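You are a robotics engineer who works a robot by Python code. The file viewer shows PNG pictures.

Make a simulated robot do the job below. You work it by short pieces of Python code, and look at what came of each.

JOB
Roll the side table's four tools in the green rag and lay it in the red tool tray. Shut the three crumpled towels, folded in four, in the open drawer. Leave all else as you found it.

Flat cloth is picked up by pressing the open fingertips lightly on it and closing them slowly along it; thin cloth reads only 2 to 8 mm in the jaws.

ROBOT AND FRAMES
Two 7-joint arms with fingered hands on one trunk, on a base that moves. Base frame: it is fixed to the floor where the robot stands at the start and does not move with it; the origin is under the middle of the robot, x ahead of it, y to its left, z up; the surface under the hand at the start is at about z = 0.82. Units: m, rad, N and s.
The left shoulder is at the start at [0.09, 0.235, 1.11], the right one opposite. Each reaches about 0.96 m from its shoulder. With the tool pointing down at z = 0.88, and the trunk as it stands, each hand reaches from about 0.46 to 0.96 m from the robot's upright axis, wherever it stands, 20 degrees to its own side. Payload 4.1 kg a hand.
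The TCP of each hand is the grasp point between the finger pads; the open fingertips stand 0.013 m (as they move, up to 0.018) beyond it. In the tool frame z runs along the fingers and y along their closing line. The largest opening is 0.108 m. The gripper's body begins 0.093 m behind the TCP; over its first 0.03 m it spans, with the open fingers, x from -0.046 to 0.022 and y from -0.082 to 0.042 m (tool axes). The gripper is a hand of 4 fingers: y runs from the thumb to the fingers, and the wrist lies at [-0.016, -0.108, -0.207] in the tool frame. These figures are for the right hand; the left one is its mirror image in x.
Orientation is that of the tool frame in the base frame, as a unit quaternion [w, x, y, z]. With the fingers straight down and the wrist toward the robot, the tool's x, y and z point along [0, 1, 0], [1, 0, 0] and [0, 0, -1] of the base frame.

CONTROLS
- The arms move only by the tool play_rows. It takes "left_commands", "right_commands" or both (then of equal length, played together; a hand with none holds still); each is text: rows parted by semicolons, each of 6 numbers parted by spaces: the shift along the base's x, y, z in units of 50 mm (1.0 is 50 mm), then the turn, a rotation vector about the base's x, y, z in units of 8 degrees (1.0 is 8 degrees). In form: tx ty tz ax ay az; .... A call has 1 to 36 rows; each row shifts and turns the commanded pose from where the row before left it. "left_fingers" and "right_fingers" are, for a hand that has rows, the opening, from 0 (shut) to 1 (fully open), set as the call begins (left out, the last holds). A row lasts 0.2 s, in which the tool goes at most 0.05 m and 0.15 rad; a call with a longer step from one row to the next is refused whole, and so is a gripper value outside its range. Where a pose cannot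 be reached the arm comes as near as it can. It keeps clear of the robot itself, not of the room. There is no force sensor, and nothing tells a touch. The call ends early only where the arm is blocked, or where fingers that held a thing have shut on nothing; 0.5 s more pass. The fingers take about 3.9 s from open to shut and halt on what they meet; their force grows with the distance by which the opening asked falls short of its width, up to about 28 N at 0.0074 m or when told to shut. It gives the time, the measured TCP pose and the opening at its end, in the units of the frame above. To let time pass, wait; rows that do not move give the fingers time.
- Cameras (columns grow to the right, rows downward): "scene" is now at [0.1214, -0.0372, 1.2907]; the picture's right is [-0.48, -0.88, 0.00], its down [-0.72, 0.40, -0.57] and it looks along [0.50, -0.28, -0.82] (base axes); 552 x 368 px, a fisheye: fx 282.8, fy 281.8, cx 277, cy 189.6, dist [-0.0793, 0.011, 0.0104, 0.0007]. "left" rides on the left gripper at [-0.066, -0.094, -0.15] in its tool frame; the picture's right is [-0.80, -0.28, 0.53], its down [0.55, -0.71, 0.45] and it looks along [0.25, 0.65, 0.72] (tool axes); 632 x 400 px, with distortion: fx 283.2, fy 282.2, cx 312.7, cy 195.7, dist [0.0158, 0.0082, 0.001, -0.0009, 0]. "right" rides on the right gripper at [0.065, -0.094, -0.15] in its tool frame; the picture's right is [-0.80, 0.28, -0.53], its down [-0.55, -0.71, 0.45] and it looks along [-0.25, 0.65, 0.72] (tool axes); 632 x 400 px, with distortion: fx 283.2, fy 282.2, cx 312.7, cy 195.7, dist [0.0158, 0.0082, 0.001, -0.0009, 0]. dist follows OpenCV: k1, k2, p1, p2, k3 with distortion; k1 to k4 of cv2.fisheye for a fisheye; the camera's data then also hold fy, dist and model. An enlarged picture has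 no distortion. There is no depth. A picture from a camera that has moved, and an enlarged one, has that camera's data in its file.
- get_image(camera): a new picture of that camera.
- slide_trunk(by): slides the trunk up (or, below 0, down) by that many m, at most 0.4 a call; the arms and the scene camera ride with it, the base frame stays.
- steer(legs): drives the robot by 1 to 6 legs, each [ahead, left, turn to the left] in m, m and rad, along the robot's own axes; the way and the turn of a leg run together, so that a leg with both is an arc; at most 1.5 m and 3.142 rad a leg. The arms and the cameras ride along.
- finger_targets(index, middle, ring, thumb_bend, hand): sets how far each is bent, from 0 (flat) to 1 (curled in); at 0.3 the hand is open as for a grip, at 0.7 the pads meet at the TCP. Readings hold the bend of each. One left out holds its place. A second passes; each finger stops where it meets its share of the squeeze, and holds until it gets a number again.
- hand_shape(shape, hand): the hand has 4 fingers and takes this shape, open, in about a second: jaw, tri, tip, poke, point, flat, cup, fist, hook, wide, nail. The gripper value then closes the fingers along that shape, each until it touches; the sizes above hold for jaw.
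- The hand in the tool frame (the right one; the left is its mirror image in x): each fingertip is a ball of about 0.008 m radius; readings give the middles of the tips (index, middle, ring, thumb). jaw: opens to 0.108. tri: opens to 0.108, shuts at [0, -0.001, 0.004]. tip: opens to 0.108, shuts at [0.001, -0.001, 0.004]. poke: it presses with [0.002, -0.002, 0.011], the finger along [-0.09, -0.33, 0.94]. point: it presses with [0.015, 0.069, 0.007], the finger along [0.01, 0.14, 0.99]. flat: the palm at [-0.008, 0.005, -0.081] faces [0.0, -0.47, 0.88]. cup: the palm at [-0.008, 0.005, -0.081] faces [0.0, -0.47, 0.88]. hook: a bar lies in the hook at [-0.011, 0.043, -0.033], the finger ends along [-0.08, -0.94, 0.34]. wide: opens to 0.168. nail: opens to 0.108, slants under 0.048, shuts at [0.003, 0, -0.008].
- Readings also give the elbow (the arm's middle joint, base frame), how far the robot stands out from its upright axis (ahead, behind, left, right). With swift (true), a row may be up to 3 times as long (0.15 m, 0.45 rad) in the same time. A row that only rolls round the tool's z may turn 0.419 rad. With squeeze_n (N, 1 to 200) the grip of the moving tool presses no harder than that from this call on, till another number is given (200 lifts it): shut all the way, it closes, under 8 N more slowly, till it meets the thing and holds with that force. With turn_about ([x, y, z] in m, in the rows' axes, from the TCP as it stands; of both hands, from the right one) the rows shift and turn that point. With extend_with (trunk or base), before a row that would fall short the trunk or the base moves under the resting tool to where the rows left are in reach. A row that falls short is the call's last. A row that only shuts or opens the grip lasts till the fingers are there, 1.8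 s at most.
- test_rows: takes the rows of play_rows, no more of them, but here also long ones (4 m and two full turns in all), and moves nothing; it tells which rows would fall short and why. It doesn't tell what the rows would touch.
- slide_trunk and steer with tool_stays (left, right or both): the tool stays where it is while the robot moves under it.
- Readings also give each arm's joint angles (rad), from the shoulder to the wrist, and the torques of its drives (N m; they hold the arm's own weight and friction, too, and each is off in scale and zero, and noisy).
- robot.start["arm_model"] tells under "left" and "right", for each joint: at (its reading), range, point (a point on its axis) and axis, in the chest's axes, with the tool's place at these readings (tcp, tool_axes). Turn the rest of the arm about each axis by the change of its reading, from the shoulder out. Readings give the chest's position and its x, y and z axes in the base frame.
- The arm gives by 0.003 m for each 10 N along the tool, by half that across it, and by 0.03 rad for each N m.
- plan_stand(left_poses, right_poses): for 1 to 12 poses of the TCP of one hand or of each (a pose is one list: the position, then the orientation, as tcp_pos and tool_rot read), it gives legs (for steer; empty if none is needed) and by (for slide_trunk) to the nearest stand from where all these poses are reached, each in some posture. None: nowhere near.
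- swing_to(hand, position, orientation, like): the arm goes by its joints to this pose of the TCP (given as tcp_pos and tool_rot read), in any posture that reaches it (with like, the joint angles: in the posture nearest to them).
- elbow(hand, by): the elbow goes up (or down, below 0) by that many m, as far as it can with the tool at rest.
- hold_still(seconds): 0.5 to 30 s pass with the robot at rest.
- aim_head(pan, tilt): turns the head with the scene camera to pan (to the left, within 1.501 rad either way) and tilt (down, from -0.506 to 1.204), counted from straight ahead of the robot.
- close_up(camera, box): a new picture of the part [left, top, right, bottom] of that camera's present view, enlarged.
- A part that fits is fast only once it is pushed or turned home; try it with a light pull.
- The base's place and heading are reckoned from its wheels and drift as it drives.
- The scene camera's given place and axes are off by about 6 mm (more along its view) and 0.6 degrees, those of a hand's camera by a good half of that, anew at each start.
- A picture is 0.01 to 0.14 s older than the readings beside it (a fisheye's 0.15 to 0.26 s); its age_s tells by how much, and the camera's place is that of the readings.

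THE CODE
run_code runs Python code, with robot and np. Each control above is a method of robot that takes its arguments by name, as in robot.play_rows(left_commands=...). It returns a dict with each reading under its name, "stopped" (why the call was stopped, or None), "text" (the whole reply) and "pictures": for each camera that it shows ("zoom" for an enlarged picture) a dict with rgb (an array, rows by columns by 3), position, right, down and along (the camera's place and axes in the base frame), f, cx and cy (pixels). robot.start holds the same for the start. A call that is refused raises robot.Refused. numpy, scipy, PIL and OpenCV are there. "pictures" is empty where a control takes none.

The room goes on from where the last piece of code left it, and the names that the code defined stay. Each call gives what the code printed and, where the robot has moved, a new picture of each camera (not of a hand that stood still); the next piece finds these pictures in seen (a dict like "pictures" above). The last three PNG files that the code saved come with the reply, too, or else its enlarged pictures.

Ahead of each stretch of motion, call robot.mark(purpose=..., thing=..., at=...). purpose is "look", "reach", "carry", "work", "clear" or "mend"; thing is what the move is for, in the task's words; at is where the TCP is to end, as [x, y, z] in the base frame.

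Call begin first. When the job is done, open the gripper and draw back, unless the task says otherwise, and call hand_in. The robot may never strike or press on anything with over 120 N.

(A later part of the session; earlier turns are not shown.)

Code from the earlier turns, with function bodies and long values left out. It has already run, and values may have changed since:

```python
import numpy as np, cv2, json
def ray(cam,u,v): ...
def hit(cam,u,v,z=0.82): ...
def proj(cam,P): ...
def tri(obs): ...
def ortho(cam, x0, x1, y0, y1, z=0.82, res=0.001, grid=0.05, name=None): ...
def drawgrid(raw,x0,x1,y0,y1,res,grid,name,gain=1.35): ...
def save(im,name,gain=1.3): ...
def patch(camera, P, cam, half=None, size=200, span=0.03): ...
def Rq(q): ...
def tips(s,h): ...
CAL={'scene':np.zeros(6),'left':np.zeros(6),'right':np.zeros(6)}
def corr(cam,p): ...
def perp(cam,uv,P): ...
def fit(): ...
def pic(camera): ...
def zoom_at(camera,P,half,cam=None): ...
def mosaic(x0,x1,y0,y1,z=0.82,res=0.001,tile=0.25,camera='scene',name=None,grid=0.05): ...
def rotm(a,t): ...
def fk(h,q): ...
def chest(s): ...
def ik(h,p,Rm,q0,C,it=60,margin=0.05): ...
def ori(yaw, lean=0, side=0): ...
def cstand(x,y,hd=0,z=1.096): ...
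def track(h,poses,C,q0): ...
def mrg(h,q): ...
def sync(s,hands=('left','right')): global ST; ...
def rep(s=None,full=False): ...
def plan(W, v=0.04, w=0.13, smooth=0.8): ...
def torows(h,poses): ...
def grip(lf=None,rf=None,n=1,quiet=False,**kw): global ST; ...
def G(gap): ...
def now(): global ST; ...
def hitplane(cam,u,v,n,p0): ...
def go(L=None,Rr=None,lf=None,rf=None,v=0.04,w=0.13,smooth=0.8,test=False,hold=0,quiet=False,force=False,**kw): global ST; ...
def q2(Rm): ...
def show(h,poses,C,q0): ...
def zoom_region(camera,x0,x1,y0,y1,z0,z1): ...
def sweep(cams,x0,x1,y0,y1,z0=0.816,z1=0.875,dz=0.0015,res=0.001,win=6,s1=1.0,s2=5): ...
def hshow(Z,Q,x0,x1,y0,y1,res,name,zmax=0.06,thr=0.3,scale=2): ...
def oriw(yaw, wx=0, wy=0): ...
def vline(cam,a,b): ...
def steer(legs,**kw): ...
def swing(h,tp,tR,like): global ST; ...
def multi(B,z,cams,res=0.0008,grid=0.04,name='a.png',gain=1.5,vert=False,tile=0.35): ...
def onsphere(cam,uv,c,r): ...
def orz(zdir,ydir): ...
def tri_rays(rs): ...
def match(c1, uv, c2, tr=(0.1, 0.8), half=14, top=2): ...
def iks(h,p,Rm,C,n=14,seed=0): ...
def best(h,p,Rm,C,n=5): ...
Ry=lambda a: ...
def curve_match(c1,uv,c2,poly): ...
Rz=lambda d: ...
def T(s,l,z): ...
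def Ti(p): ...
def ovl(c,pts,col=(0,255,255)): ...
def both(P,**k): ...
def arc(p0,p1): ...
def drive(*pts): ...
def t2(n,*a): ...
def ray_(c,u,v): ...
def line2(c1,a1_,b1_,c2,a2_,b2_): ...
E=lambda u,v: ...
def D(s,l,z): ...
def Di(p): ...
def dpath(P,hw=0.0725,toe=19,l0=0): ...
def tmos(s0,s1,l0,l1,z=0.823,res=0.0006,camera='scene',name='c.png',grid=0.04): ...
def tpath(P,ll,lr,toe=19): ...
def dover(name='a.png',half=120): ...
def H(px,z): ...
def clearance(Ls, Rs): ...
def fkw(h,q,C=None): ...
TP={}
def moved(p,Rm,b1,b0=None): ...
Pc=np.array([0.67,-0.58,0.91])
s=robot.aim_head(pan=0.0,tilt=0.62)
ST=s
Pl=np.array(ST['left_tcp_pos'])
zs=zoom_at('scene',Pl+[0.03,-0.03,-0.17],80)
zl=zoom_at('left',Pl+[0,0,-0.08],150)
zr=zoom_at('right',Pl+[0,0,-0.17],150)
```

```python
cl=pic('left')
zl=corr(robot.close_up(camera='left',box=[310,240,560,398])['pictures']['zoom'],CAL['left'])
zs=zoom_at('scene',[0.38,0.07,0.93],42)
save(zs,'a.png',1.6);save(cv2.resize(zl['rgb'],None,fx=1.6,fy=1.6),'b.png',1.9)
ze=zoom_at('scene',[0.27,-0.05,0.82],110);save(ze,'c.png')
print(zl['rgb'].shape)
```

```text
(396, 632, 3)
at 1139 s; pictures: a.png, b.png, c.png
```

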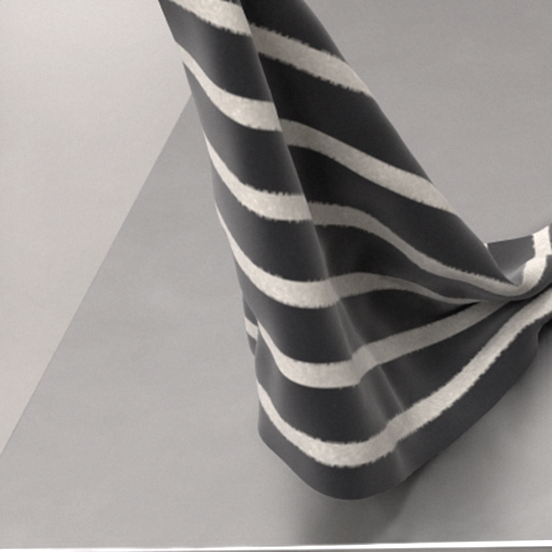

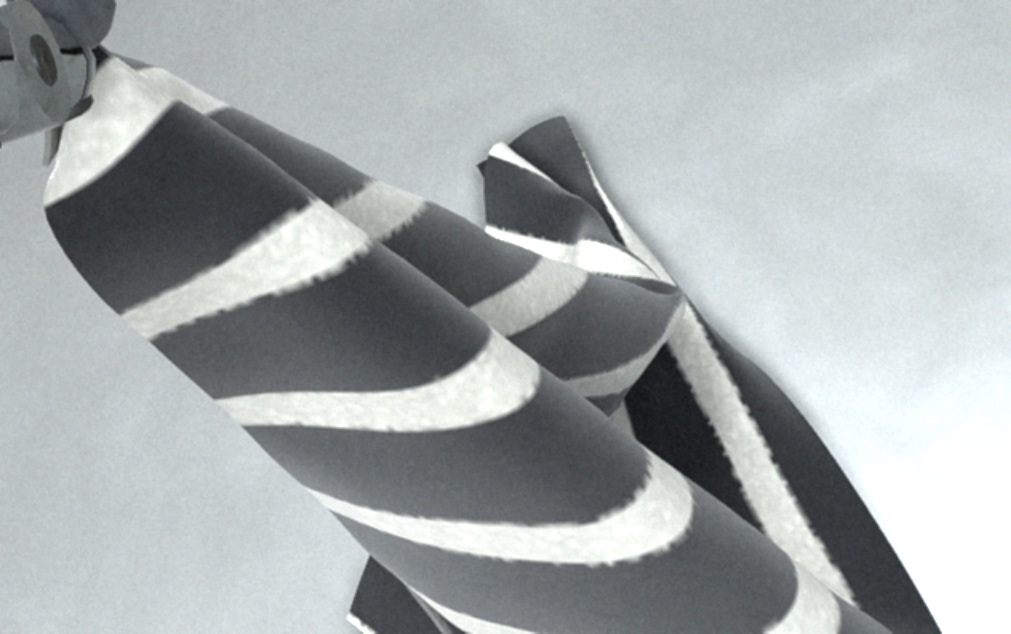

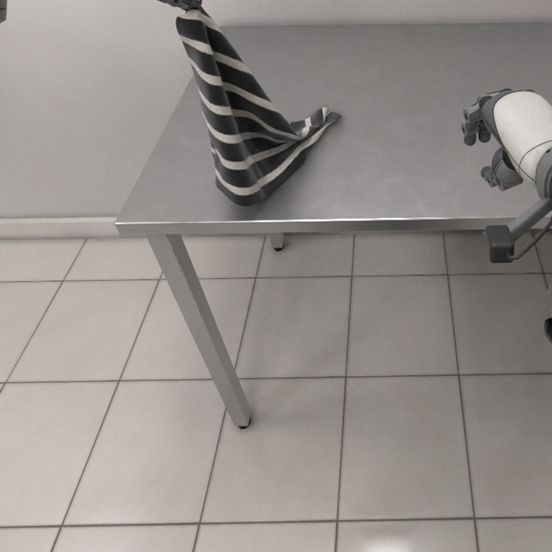

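```python
e=[hit(ze,u,v,0.82) for u,v in ((117,224),(300,220),(490,217))];print(np.round(e,4))
d=e[2]-e[0];TH=float(np.degrees(np.arctan2(d[1],d[0]))+90);print(TH)
TA=np.array([np.cos(np.radians(TH)),np.sin(np.radians(TH))]);TB=np.array([-TA[1],TA[0]])
bx=np.array(ST['robot x, y, heading'][:2]);TO=e[0][:2]+((bx-e[0][:2])@TB+0.01)*TB;print(TO,Ti(e[0]),Ti(e[1]),Ti(list(bx)+[0]),Ti(ST['left_tcp_pos']),Ti(ST['right_tcp_pos']))
for a in ((245,316),(247,335),(252,350)):
    p,er=tri([(zs,*a),(zl,352/1.6,615/1.6)]);print(a,Ti(p),er)
zr=zoom_at('right',[0.38,0.05,0.93],110);save(zr,'b.png',1.9)
print('front bottom',[Ti(hit(zs,350,499,zz)) for zz in (0.83,0.85,0.87)])
print('tail',Ti(hit(ze,341,116,0.822)),Ti(hit(ze,322,108,0.83)),Ti(hit(ze,300,140,0.825)))
```

```text
[[ 0.3124  0.2478  0.82  ]
 [ 0.2866 -0.0251  0.82  ]
 [ 0.2573 -0.3112  0.82  ]]
-5.629620510613918
[ 0.27401334 -0.14183206] [0.     0.3916 0.82  ] [0.0011 0.1174 0.82  ] [-0.6614 -0.01    0.    ] [0.0779 0.2316 1.1502] [-0.0829 -0.1258  1.0289]
(245, 316) [0.1769 0.2856 0.8272] [0.0149, 0.0149]
(247, 335) [0.1865 0.2889 0.8071] [0.0184, 0.0184]
(252, 350) [0.197  0.2914 0.7875] [0.0206, 0.0206]
front bottom [array([0.0219, 0.2026, 0.83  ]), array([0.0044, 0.1954, 0.85  ]), array([-0.013 ,  0.1881,  0.87  ])]
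tail [0.245  0.0709 0.822 ] [0.2603 0.1076 0.83  ] [0.1758 0.1392 0.825 ]
at 1139 s; pictures: b.png
```

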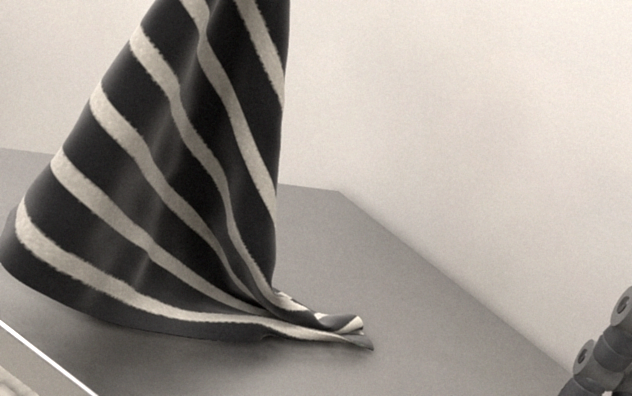

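```python
WL=[(T(0.075,0.20,1.24),ori(-55,22)),(T(0.05,0.14,1.31),ori(-90,18)),(T(0.015,0.09,1.315),ori(-122,14))]
WR=[(T(-0.07,-0.145,1.04),ori(5,22,22)),(T(-0.05,-0.16,1.05),ori(0,10,50)),(T(-0.02,-0.16,1.06),ori(TH,0,75))]
show('left',WL+[(T(0.015,0.09,1.315),ori(-150,14))],chest(ST),np.array(ST['left_joint angles']));show('right',WR+[(T(0.08,0.02,1.05),ori(TH,0,87)),(T(0.08,0.02,1.05),ori(TH+30,0,70))],chest(ST),np.array(ST['right_joint angles']))
go(WL,WR,v=0.03,test=True)
```

```text
l [0.37 0.05 1.24] err 0.000 [ 2.    1.26 -2.12  1.46 -0.08  0.53  1.99] elb [-0.02  0.36  1.41]
l [ 0.34 -0.01  1.31] err 0.000 [ 1.95  0.99 -1.96  0.96 -0.03  1.29  1.75] elb [0.04 0.28 1.41]
l [ 0.3  -0.05  1.32] err 0.000 [ 1.9   0.66 -1.93  0.49 -0.02  1.89  1.47] elb [0.09 0.16 1.38]
l [ 0.3  -0.05  1.32] err 0.064 [ 1.93  0.68 -1.93  0.65 -0.1   1.96  1.15] elb [0.08 0.17 1.39]
r [ 0.19 -0.28  1.04] err 0.000 [ 0.56  0.92 -0.65  2.37  0.46 -1.07  1.18] elb [-0.17 -0.63  1.03]
r [ 0.21 -0.3   1.05] err 0.000 [ 0.51  0.99 -0.49  2.2   1.   -0.74  1.19] elb [-0.19 -0.65  1.05]
r [ 0.24 -0.3   1.06] err 0.000 [ 0.46  0.9  -0.42  2.05  1.28 -0.55  1.23] elb [-0.19 -0.63  1.02]
r [ 0.36 -0.13  1.05] err 0.000 [ 0.7   0.42 -0.58  1.64  1.07 -0.42  1.27] elb [-0.07 -0.47  0.97]
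r [ 0.36 -0.13  1.05] err 0.000 [ 1.08  0.48 -0.63  1.14  2.   -0.97  0.32] elb [ 0.01 -0.47  1.09]
15 rows: every row is in reach
at 1139 s; pictures: scene
```

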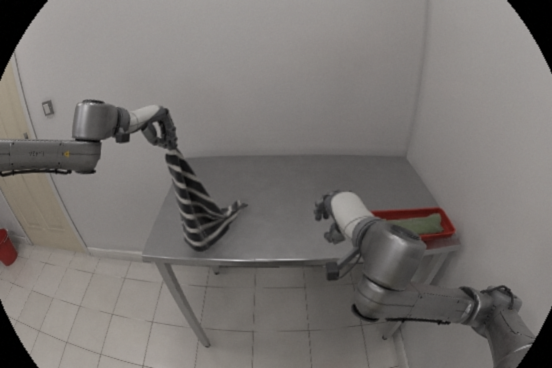

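```python
WL=[(T(0.045,0.20,1.21),ori(-58,22)),(T(-0.05,0.14,1.23),ori(-92,16)),(T(-0.12,0.09,1.21),ori(-125,10))]
WR=[(T(-0.075,-0.14,1.02),ori(5,22,22)),(T(-0.07,-0.15,1.0),ori(0,10,48)),(T(-0.065,-0.15,0.99),ori(TH,0,72))]
show('left',WL+[(T(-0.12,0.09,1.21),ori(-160,5))],chest(ST),np.array(ST['left_joint angles']));show('right',WR,chest(ST),np.array(ST['right_joint angles']))
robot.mark(purpose='work',thing='black towel',at=WL[-1][0].tolist())
go(WL,WR,rf=G(0.035),v=0.02,w=0.09,hold=4)
Pl=np.array(ST['left_tcp_pos'])
zs=zoom_at('scene',Pl+[0.0,0.0,-0.2],85);zl=zoom_at('left',Pl+[0,0,-0.08],150);zr=zoom_at('right',Pl+[0,0,-0.22],190)
save(zs,'a.png',1.6);save([zl,zr],'b.png',1.9)
```

```text
l [0.34 0.05 1.21] err 0.000 [ 1.96  1.32 -2.11  1.59 -0.06  0.49  1.9 ] elb [-0.03  0.38  1.4 ]
l [0.24 0.   1.23] err 0.000 [ 1.95  1.26 -1.97  1.54 -0.15  0.98  1.74] elb [-0.01  0.36  1.41]
l [ 0.16 -0.04  1.21] err 0.000 [ 1.92  1.09 -1.87  1.52 -0.25  1.31  1.52] elb [0.03 0.31 1.4 ]
l [ 0.16 -0.04  1.21] err 0.000 [ 1.92  0.88 -1.81  1.28 -0.39  1.75  1.13] elb [0.06 0.24 1.4 ]
r [ 0.19 -0.27  1.02] err 0.000 [ 0.53  0.9  -0.68  2.36  0.4  -1.05  1.19] elb [-0.17 -0.62  1.02]
r [ 0.19 -0.28  1.  ] err 0.000 [ 0.43  0.96 -0.56  2.22  0.83 -0.71  1.22] elb [-0.21 -0.64  1.02]
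r [ 0.19 -0.28  0.99] err 0.000 [ 0.32  0.9  -0.51  2.12  1.1  -0.47  1.26] elb [-0.24 -0.63  0.99]
l [0.1628, -0.0402, 1.2103] err [-0.6, 0.3, 0.3] 0.2deg gap 0.0 q [2.08, 1.08, -2.12, 1.58, -0.09, 1.26, 1.38] elb [0.01, 0.3, 1.44]
r [0.1942, -0.2852, 0.9902] err [-0.4, -0.5, 0.2] 0.5deg gap 0.0323 q [0.3, 0.88, -0.48, 2.14, 1.08, -0.51, 1.26] elb [-0.24, -0.63, 0.98]
t 1145.2 stopped None base [-0.3852, -0.0869, -0.111] chest z 1.2156
at 1145 s; pictures: scene, right, left, a.png, b.png
```

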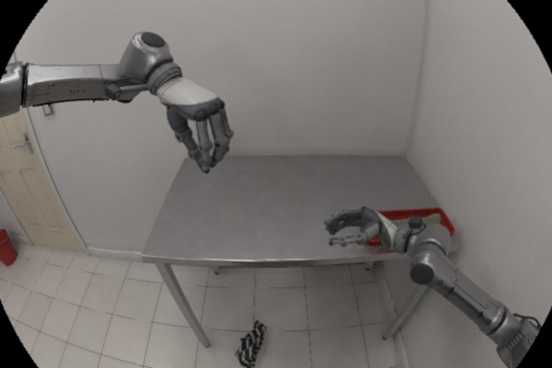

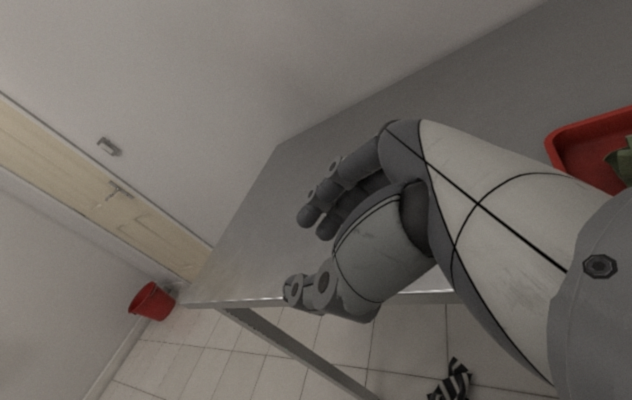

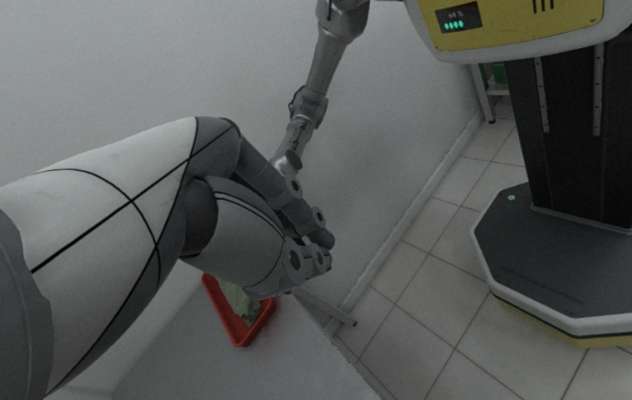

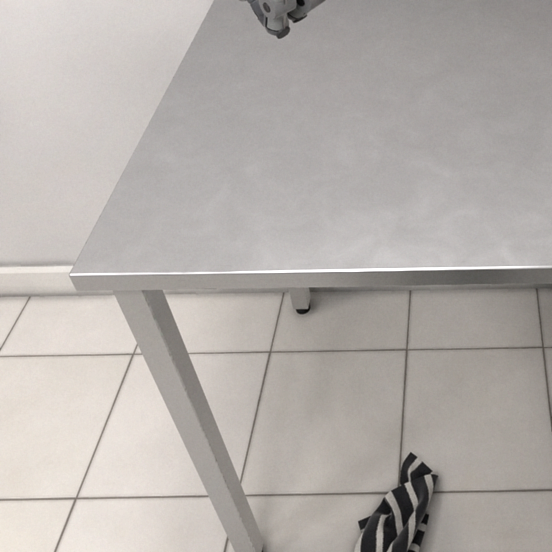

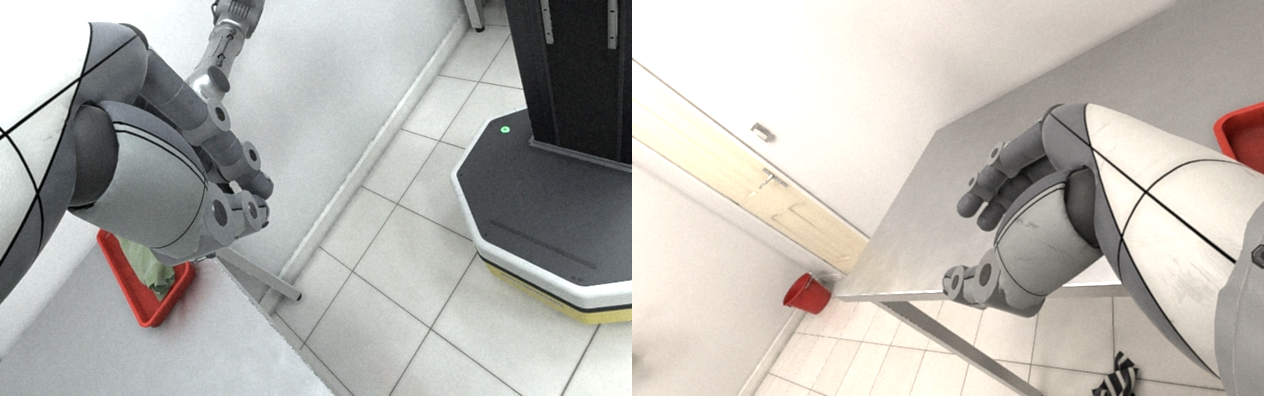

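```python
robot.mark(purpose='mend',thing='black towel',at=[0.2,-0.08,0.02])
s=robot.aim_head(pan=0.0,tilt=1.1);ST=s
sc=pic('scene')
Pf=np.array([0.2,-0.08,0.0])
zs=zoom_at('scene',Pf,45);save(zs,'a.png',1.5)
print(hit(zs,276,276,0.0),ST['chest position'])
zr=zoom_at('right',Pf,60);save(zr,'b.png',1.7)
print([k for k in robot.start.keys()])
print(robot.start['text'][:2500])
```

```text
[ 0.18899607 -0.07220289  0.        ] [-0.3798, -0.0915, 1.2156]
['stopped', 'text', 'time_s', 'left_tcp_pos', 'left_tool_rot', 'left_finger_gap', 'left_shape', 'left_bend', 'left_fingertips', 'left_joint angles', 'left_joint torques', 'left_elbow', 'right_tcp_pos', 'right_tool_rot', 'right_finger_gap', 'right_shape', 'right_bend', 'right_fingertips', 'right_joint angles', 'right_joint torques', 'right_elbow', 'trunk travel left (down, up)', 'robot x, y, heading', 'stands out', 'chest position', 'chest axes', 'head pan, tilt', 'pictures', 'arm_model']
time_s: 0.0
left_tcp_pos: [0.6145, 0.1452, 0.9912]
left_tool_rot: [0.0, 0.707, 0.707, 0.0]
left_finger_gap: 0.1075
left_shape: jaw
left_bend: [0.3, 0.3, 0.3, 0.3]
left_fingertips: [[-0.0089, 0.0612, 0.0043], [0.01, 0.0624, 0.0039], [0.0283, 0.0623, 0.0004], [0.0073, -0.061, 0.0021]]
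left_joint angles: [1.197, 0.941, -0.867, 2.227, 0.977, -1.73, 1.361]
left_joint torques: [22.95, 6.83, 7.73, 2.25, -1.35, 0.19, 0.03]
left_elbow: [0.397, 0.4651, 1.078]
right_tcp_pos: [0.5939, -0.2741, 1.0215]
right_tool_rot: [-0.001, 0.707, 0.707, -0.001]
right_finger_gap: 0.1079
right_shape: jaw
right_bend: [0.3, 0.3, 0.3, 0.3]
right_fingertips: [[0.0088, 0.0615, 0.0046], [-0.0097, 0.0618, 0.0034], [-0.028, 0.0619, -0.0003], [-0.0072, -0.0613, 0.0018]]
right_joint angles: [1.075, 1.241, -0.527, 1.909, -1.93, 1.585, -2.353]
right_joint torques: [17.07, 10.47, 8.83, -0.97, 0.19, -0.68, 0.04]
right_elbow: [0.312, -0.549, 1.111]
trunk travel left (down, up): [-0.603, 0.337]
robot x, y, heading: [-0.0027, 0.0005, -0.004]
stands out: [0.7, 0.29, 0.54, 0.63]
chest position: [0.0046, -0.0006, 1.0962]
chest axes: [[1.0, 0.0, -0.0042], [0.0, 1.0, 0.0006], [0.0042, -0.0006, 1.0]]
head pan, tilt: [-0.506, 0.96]
at 1146 s; pictures: scene, a.png, b.png
```

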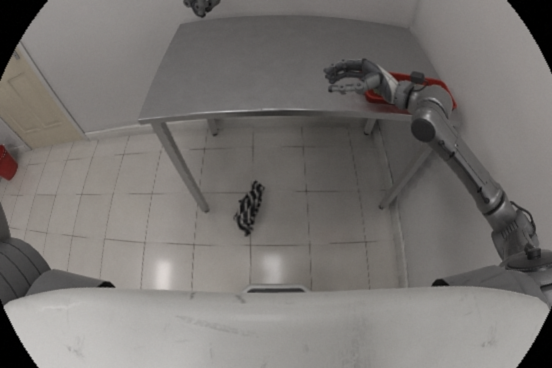

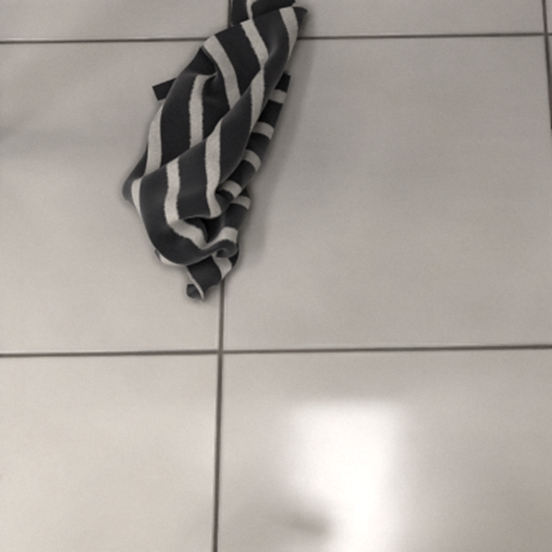

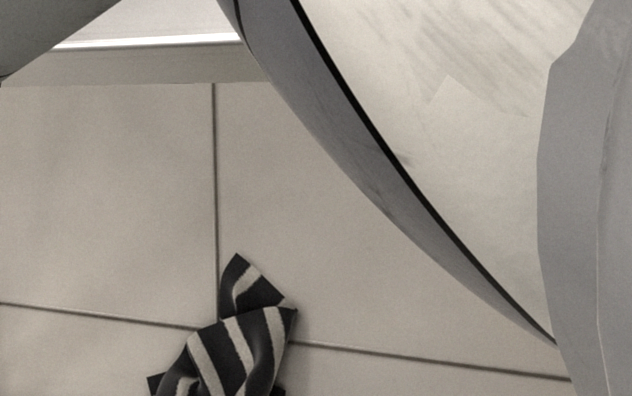

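```python
Pf=np.array([0.33,-0.03,0.0])
zs=zoom_at('scene',Pf,34);save(cv2.resize(zs['rgb'],None,fx=1.8,fy=1.8,interpolation=cv2.INTER_CUBIC),'a.png',1.7)
def fz(u,v,z=0.005): return Ti(hit(zs,u/1.8,v/1.8,z))
print([ (u,v,fz(u,v).tolist()) for u,v in ((500,100),(500,500),(500,900),(200,500),(800,500))])
```

```text
[(500, 100, [0.2235, 0.1277, 0.005]), (500, 500, [0.039, 0.1232, 0.005]), (500, 900, [-0.1272, 0.1191, 0.005]), (200, 500, [0.0416, 0.2448, 0.005]), (800, 500, [0.0365, 0.0017, 0.005])]
at 1146 s; pictures: a.png
```

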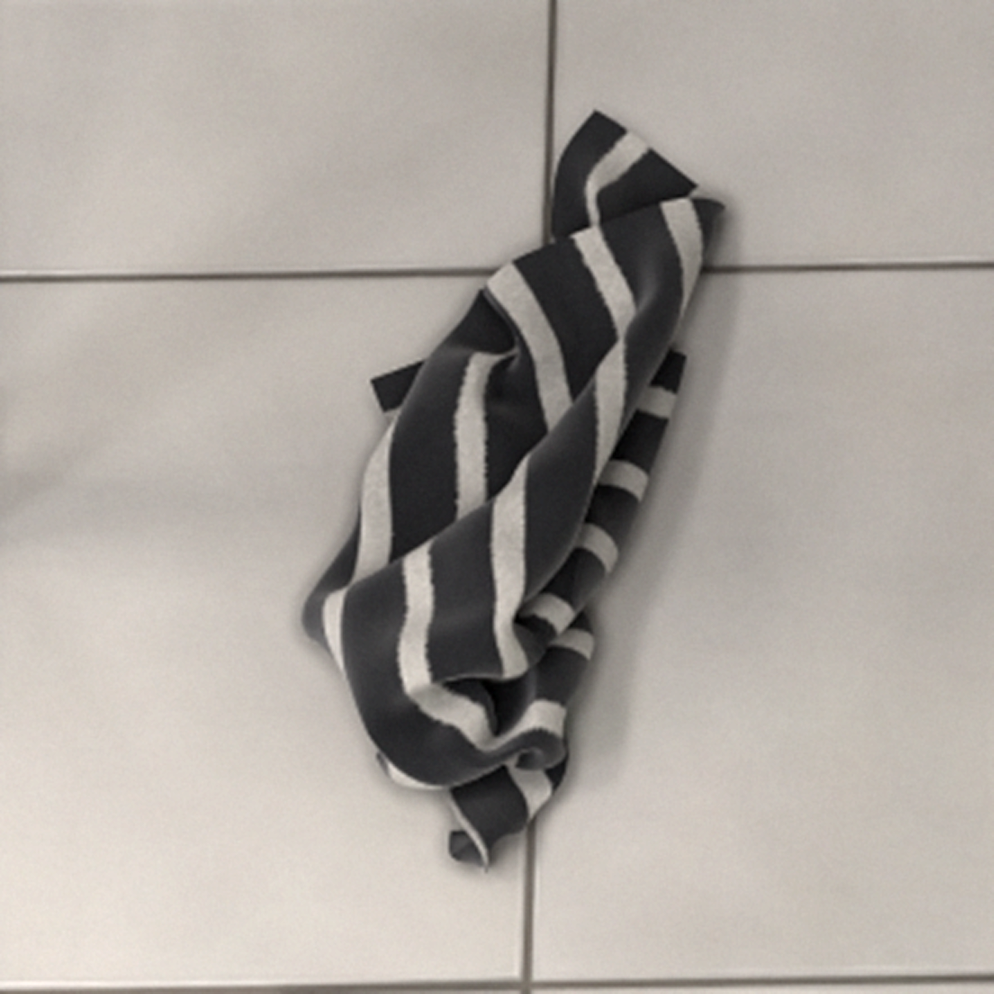

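```python
robot.mark(purpose='mend',thing='black towel',at=T(-0.10,0.13,0.02).tolist())
WL=[(T(-0.125,0.12,1.07),ori(-65,12)),(T(-0.12,0.14,0.88),ori(-15,12))]
WR=[(T(-0.09,-0.14,0.97),ori(0,10,45)),(T(-0.12,-0.12,0.93),ori(10,20,10))]
show('left',WL,chest(ST),np.array(ST['left_joint angles']));show('right',WR,chest(ST),np.array(ST['right_joint angles']))
go(WL,WR,lf=G(0.05),v=0.04,w=0.14)
print(Ti(ST['left_elbow']),Ti(ST['right_elbow']),ST['stands out'])
```

```text
l [ 0.16 -0.01  1.07] err 0.000 [ 2.01  1.34 -2.32  2.15 -0.33  0.09  2.02] elb [-0.04  0.39  1.41]
l [0.17 0.01 0.88] err 0.000 [ 1.51  1.   -2.27  2.31 -0.06 -1.15  2.25] elb [0.06 0.33 1.27]
r [ 0.17 -0.27  0.97] err 0.000 [ 0.36  0.89 -0.58  2.26  0.7  -0.78  1.21] elb [-0.22 -0.63  0.99]
r [ 0.14 -0.25  0.93] err 0.000 [ 0.42  0.77 -0.86  2.37  0.1  -1.18  1.09] elb [-0.2  -0.59  0.96]
l [0.1672, 0.01, 0.8799] err [-1.1, 0.7, -0.1] 0.3deg gap 0.0494 q [1.42, 1.04, -2.16, 2.33, -0.04, -1.17, 2.15] elb [0.05, 0.35, 1.25]
r [0.1422, -0.2487, 0.9305] err [-0.6, 0.8, 0.5] 0.3deg gap 0.0323 q [0.41, 0.76, -0.85, 2.38, 0.09, -1.19, 1.09] elb [-0.2, -0.59, 0.96]
t 1150.8 stopped None base [-0.3852, -0.0869, -0.111] chest z 1.2159
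[-0.2708  0.4635  1.246 ] [-0.4279 -0.4915  0.961 ] [0.6, 0.29, 0.56, 0.56]
at 1151 s; pictures: scene, right, left
```

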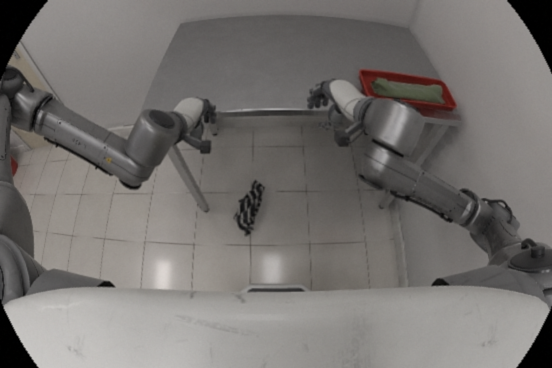

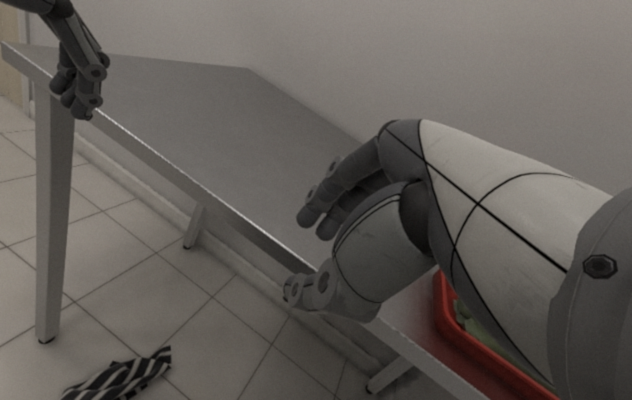

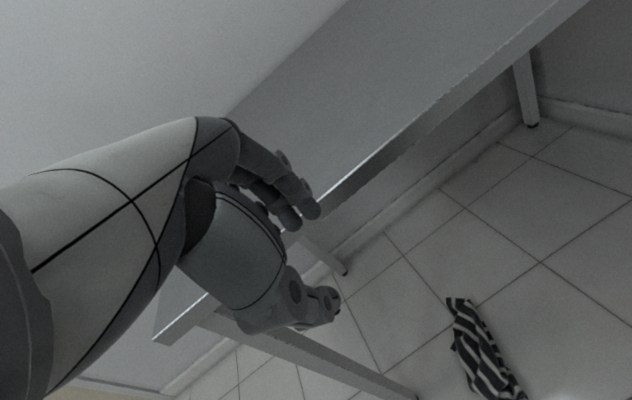

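```python
s=robot.slide_trunk(by=-0.4);sync(s,['left','right']);ST=s;rep()
Pf=T(0.0,0.13,0.01)
zs=zoom_at('scene',Pf,46);save(cv2.resize(zs['rgb'],None,fx=1.8,fy=1.8,interpolation=cv2.INTER_CUBIC),'a.png',1.7)
zl=zoom_at('left',Pf,90);zr=zoom_at('right',Pf,90);save([zl,zr],'b.png',1.9)
```

```text
l [0.1673, 0.01, 0.4815] err [0.0, 0.0, 0.0] 0.0deg gap 0.0494 q [1.43, 1.05, -2.16, 2.33, -0.04, -1.17, 2.14] elb [0.05, 0.35, 0.85]
r [0.1416, -0.2492, 0.5318] err [0.0, 0.0, 0.0] 0.0deg gap 0.0323 q [0.42, 0.78, -0.86, 2.38, 0.09, -1.19, 1.1] elb [-0.2, -0.59, 0.56]
t 1156.0 stopped None base [-0.3852, -0.0869, -0.111] chest z 0.8146
at 1156 s; pictures: scene, right, left, a.png, b.png
```

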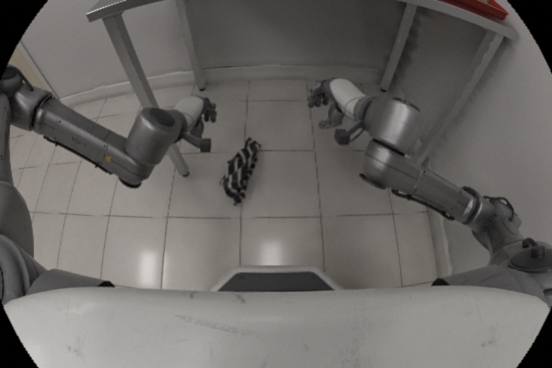

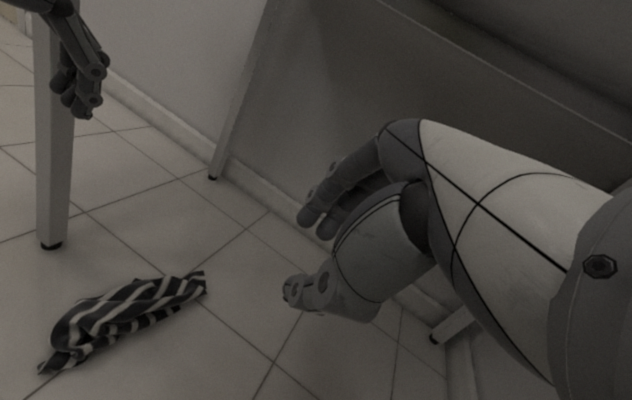

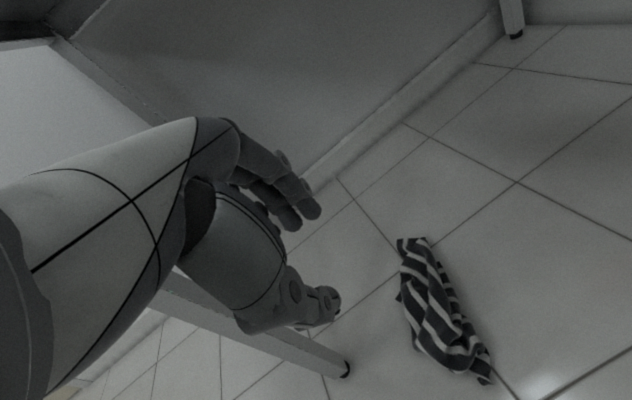

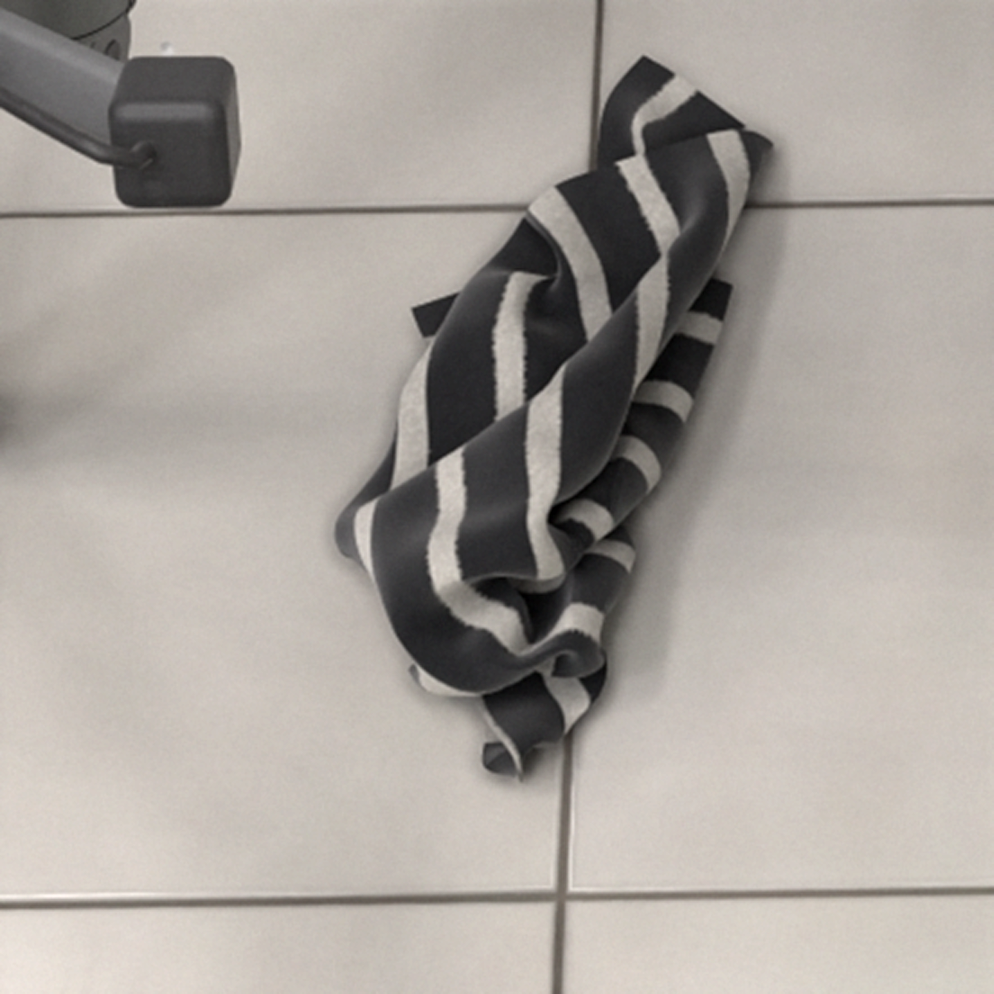

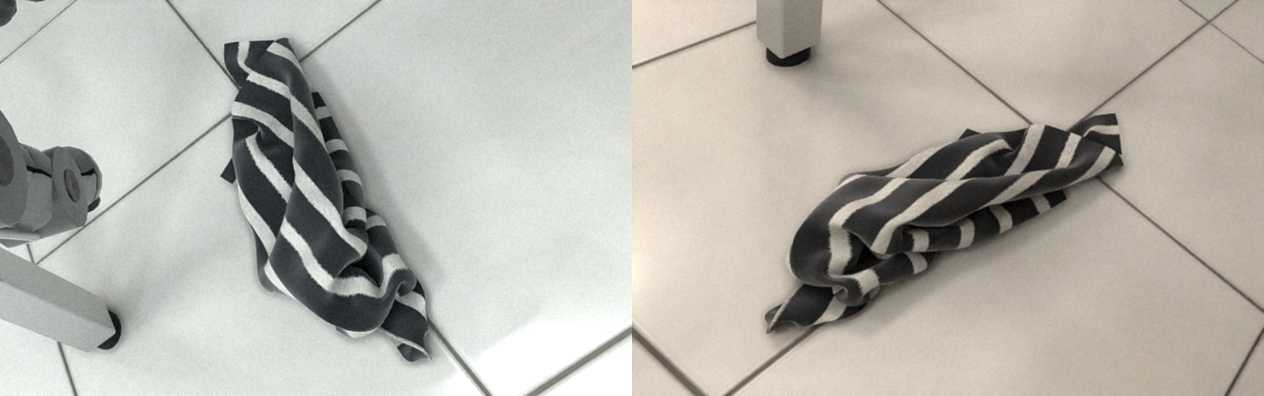

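```python
Pc=hit(zs,520/1.8,745/1.8,0.01);print(Pc,Ti(Pc))
zs2=zoom_at('scene',Pc,16);zl2=zoom_at('left',Pc,30);zr2=zoom_at('right',Pc,30)
save(zs2,'a.png',1.7);save([zl2,zr2],'b.png',1.9)
```

```text
[ 0.18417934 -0.00648609  0.01      ] [-0.1027  0.1259  0.01  ]
at 1156 s; pictures: a.png, b.png
```

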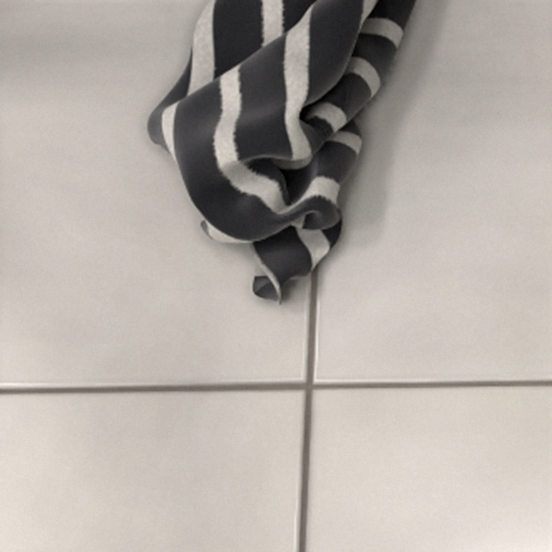

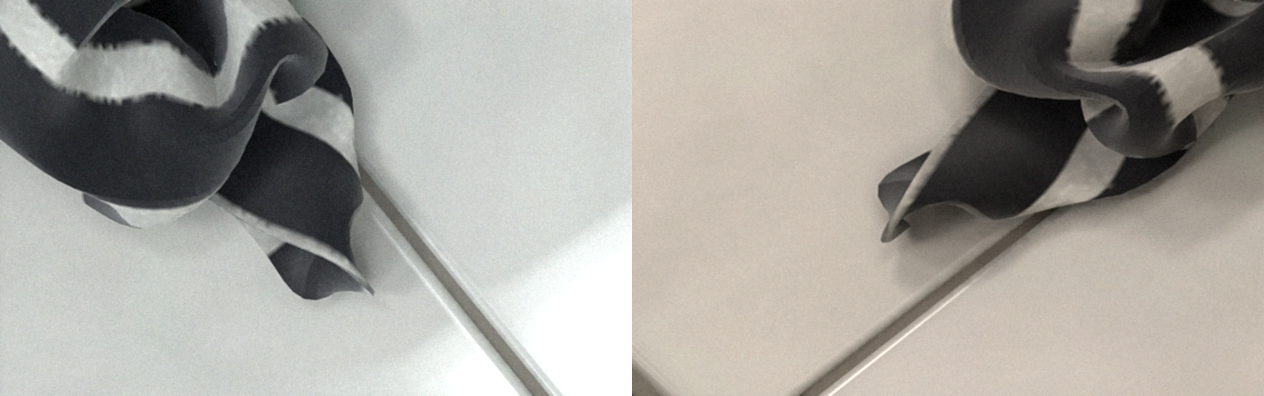

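```python
pts={'tip':[(zs2,279,302),(zl2,373,293),(zr2,253,241)],'curl':[(zs2,254,278),(zl2,270,256),(zr2,250,181)],'stripe2 at edge':[(zs2,311,268),(zl2,359,185),(zr2,400,212)],'ridge far':[(zs2,253,245),(zl2,215,195)],'bulk knot':[(zs2,322,212),(zl2,290,75),(zr2,470,115)]}
for k,o in pts.items():
    p,e=tri(o);TP[k]=p;print(k,p.round(4),e)
print('floor',tri([(zs,600/1.8,207/1.8),(zl,238,88),(zr,417,138)]))
print('floor2',tri([(zs,562/1.8,893/1.8),(pic('left'),525,404)]))
for uv in ((330,255),(290,235),(250,213)): print(curve_match(zl2,uv,zr2,[(253,241),(275,200),(300,160),(330,125),(360,92)]))
```

```text
tip [ 0.1683 -0.0057  0.0152] [0.0004, 0.001, 0.0012]
curl [0.1815 0.0066 0.0172] [0.0008, 0.0032, 0.0037]
stripe2 at edge [ 0.1891 -0.0219  0.0062] [0.0009, 0.0029, 0.0025]
ridge far [0.2022 0.0067 0.0142] [0.0008, 0.0008]
bulk knot [ 0.2005 -0.0301  0.0485] [0.0038, 0.0031, 0.001]
floor (array([ 0.41114604, -0.04969928,  0.03492628]), [0.0074, 0.0102, 0.0038])
floor2 (array([ 0.13400747, -0.018524  , -0.0139557 ]), [0.0025, 0.0025])
(array([ 0.176, -0.004,  0.024]), [0.0, 0.0], array([276., 199.]))
(array([ 0.184, -0.   ,  0.023]), [0.0, 0.0], array([298., 163.]))
(array([0.193, 0.004, 0.018]), [0.0001, 0.0001], array([326., 130.]))
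at 1156 s; pictures: none, as the robot has not moved
```

```python
Rp=ori(-75,3)
W=[(np.array([0.172,0.005,0.28]),ori(-48,8)),(np.array([0.18,-0.004,0.085]),Rp)]
show('left',W+[(np.array([0.18,-0.004,0.012]),Rp)],chest(ST),np.array(ST['left_joint angles']))
go(W,None,lf=G(0.04),v=0.04)
Pc=np.array([0.183,-0.005,0.015])
zs2=zoom_at('scene',Pc,24);zl2=zoom_at('left',Pc,70);zr2=zoom_at('right',Pc,34)
save(zs2,'a.png',1.7);save([zl2,zr2],'b.png',1.9)
```

```text
l [0.17 0.   0.28] err 0.000 [ 0.98  0.91 -1.94  1.63 -0.64 -0.35  2.07] elb [0.02 0.35 0.7 ]
l [ 0.18 -0.    0.08] err 0.000 [ 0.51  0.36 -1.09  0.52 -0.93  0.59  1.25] elb [-0.07  0.21  0.5 ]
l [ 0.18 -0.    0.01] err 0.027 [ 0.62  0.24 -1.98  0.37  0.42  0.49  0.68] elb [-0.06  0.16  0.5 ]
l [0.1792, -0.0049, 0.0835] err [-0.8, -0.9, -1.5] 0.6deg gap 0.0395 q [0.51, 0.36, -1.11, 0.54, -0.9, 0.59, 1.25] elb [-0.07, 0.21, 0.5]
r [0.1414, -0.249, 0.5311] err [-0.2, 0.2, -0.7] 0.2deg gap 0.0323 q [0.42, 0.78, -0.86, 2.38, 0.09, -1.19, 1.1] elb [-0.2, -0.59, 0.56]
t 1158.9 stopped None base [-0.3853, -0.0868, -0.111] chest z 0.8152
at 1159 s; pictures: scene, left, a.png, b.png
```

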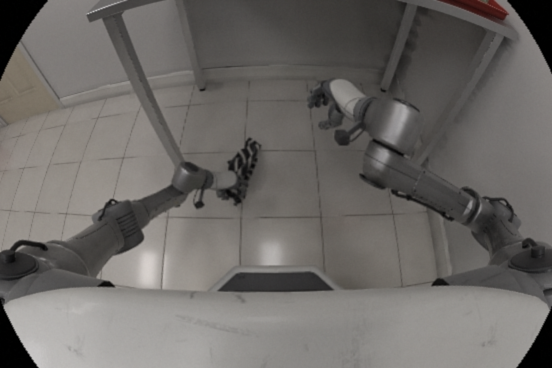

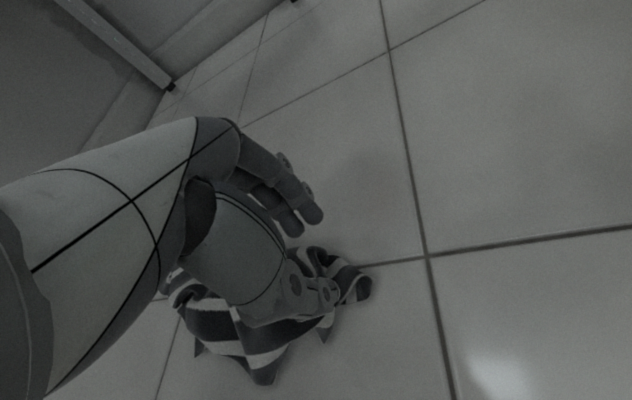

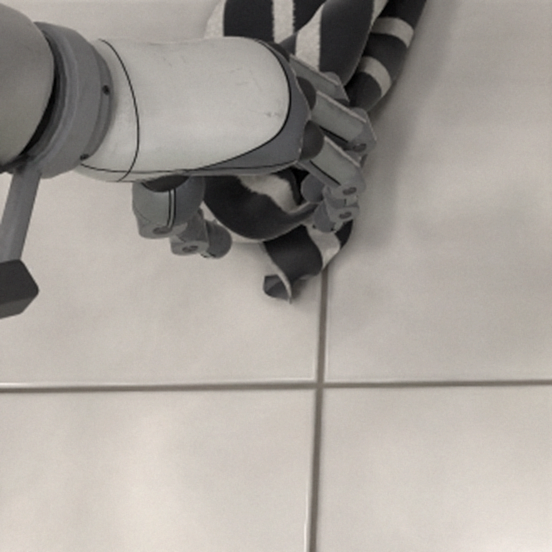

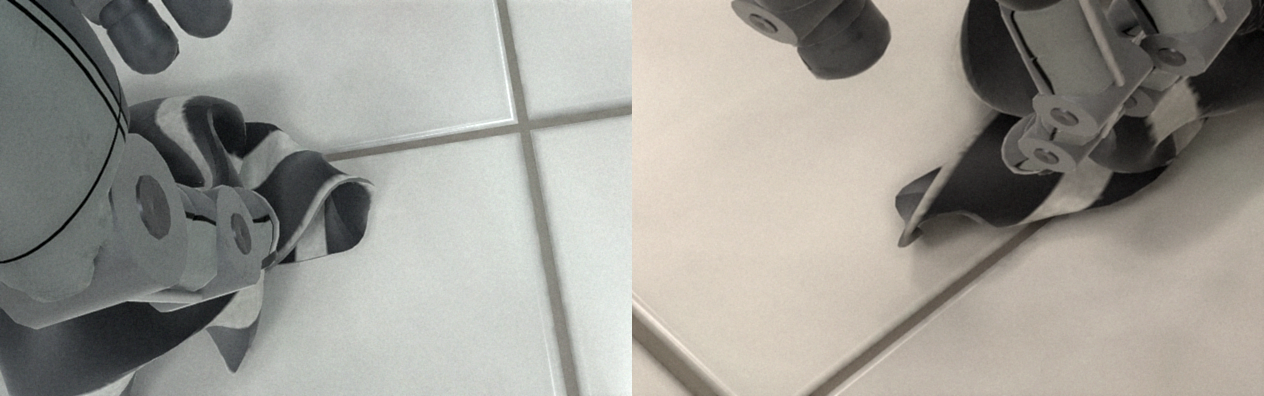

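```python
pts={'tip':[(zs2,290,300),(zl2,372,187),(zr2,270,244)],'floor cross':[(zs2,320,384),(zl2,523,126),(zr2,126,432)],'left curl':[(zs2,264,285),(zl2,345,250)],'right':[(zs2,322,268),(zl2,322,153)]}
for k,o in pts.items():
    p,e=tri(o);TP[k]=p;print(k,p.round(4),e)
print('floor', tri([(zs2,320,384),(zl2,523,126)]), hit(zl2,523,126,0.0),hit(zs2,320,384,0.0))
print('outline on floor',[hit(zl2,u,v,0.004).round(3).tolist() for u,v in ((368,235),(330,255),(285,262),(325,157),(275,128),(235,372))])
for uv in ((345,178),(315,195),(290,245)): print(curve_match(zl2,uv,zr2,[(270,244),(290,205),(315,165),(345,135),(370,112)]))
print(tips(ST,'left').round(4))
```

```text
tip [ 0.1685 -0.0056  0.0142] [0.0008, 0.0023, 0.0017]
floor cross [ 0.1256 -0.0163  0.0042] [0.0015, 0.0025, 0.0031]
left curl [0.1812 0.0077 0.0068] [0.0012, 0.0012]
right [ 0.1859 -0.023   0.0066] [0.0026, 0.0026]
floor (array([ 0.12463222, -0.01706643,  0.00206282]), [0.0013, 0.0013]) [ 0.1237972  -0.01723885  0.        ] [ 0.12668005 -0.01736706  0.        ]
outline on floor [[0.173, 0.004, 0.004], [0.186, 0.008, 0.004], [0.201, 0.007, 0.004], [0.183, -0.022, 0.004], [0.2, -0.036, 0.004], [0.22, 0.034, 0.004]]
(array([ 0.17 , -0.006,  0.022]), [0.0001, 0.0001], array([276., 233.]))
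(array([ 0.179, -0.003,  0.025]), [0.0, 0.0], array([298., 193.]))
(array([0.194, 0.005, 0.014]), [0.0, 0.0], array([331., 149.]))
[[ 0.1786 -0.0335  0.0805]
 [ 0.1953 -0.0285  0.0816]
 [ 0.2127 -0.025   0.0852]
 [ 0.1739  0.023   0.079 ]]
at 1159 s; pictures: none, as the robot has not moved
```

```python
s=robot.slide_trunk(by=-0.11,tool_stays='left');sync(s,['left','right']);ST=s;rep()
Rp=ori(-90,3)
W=[(np.array([0.179,-0.006,0.05]),Rp),(np.array([0.181,-0.007,0.028]),Rp),(np.array([0.183,-0.007,0.017]),Rp)]
go(W,None,lf=G(0.036),v=0.014)
print(tips(ST,'left').round(4))
zs2=zoom_at('scene',Pc,24);zl2=zoom_at('left',Pc,70);zr2=zoom_at('right',Pc,34)
save(zs2,'a.png',1.7);save([zl2,zr2],'b.png',1.9)
```

```text
l [0.18, -0.0041, 0.0838] err [0.0, 0.0, 0.0] 0.0deg gap 0.0395 q [0.62, 0.69, -1.3, 1.1, -1.1, 0.44, 1.79] elb [-0.04, 0.31, 0.46]
r [0.1416, -0.2488, 0.4209] err [0.0, 0.0, 0.0] 0.0deg gap 0.0323 q [0.42, 0.78, -0.86, 2.38, 0.09, -1.19, 1.1] elb [-0.2, -0.59, 0.45]
t 1161.2 stopped None base [-0.3852, -0.0869, -0.111] chest z 0.7051
l [0.1827, -0.0068, 0.0167] err [-0.3, 0.2, -0.3] 0.3deg gap 0.0361 q [0.6, 0.45, -1.2, 0.63, -0.95, 0.75, 1.23] elb [-0.04, 0.23, 0.42]
r [0.1414, -0.2489, 0.4207] err [-0.2, -0.1, -0.2] 0.0deg gap 0.0323 q [0.42, 0.78, -0.86, 2.38, 0.09, -1.19, 1.1] elb [-0.2, -0.59, 0.45]
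t 1163.2 stopped None base [-0.3852, -0.0869, -0.111] chest z 0.7051
[[ 0.174  -0.032   0.015 ]
 [ 0.1921 -0.032   0.0141]
 [ 0.2098 -0.0331  0.0178]
 [ 0.1846  0.0191  0.0115]]
at 1163 s; pictures: scene, right, left, a.png, b.png
```

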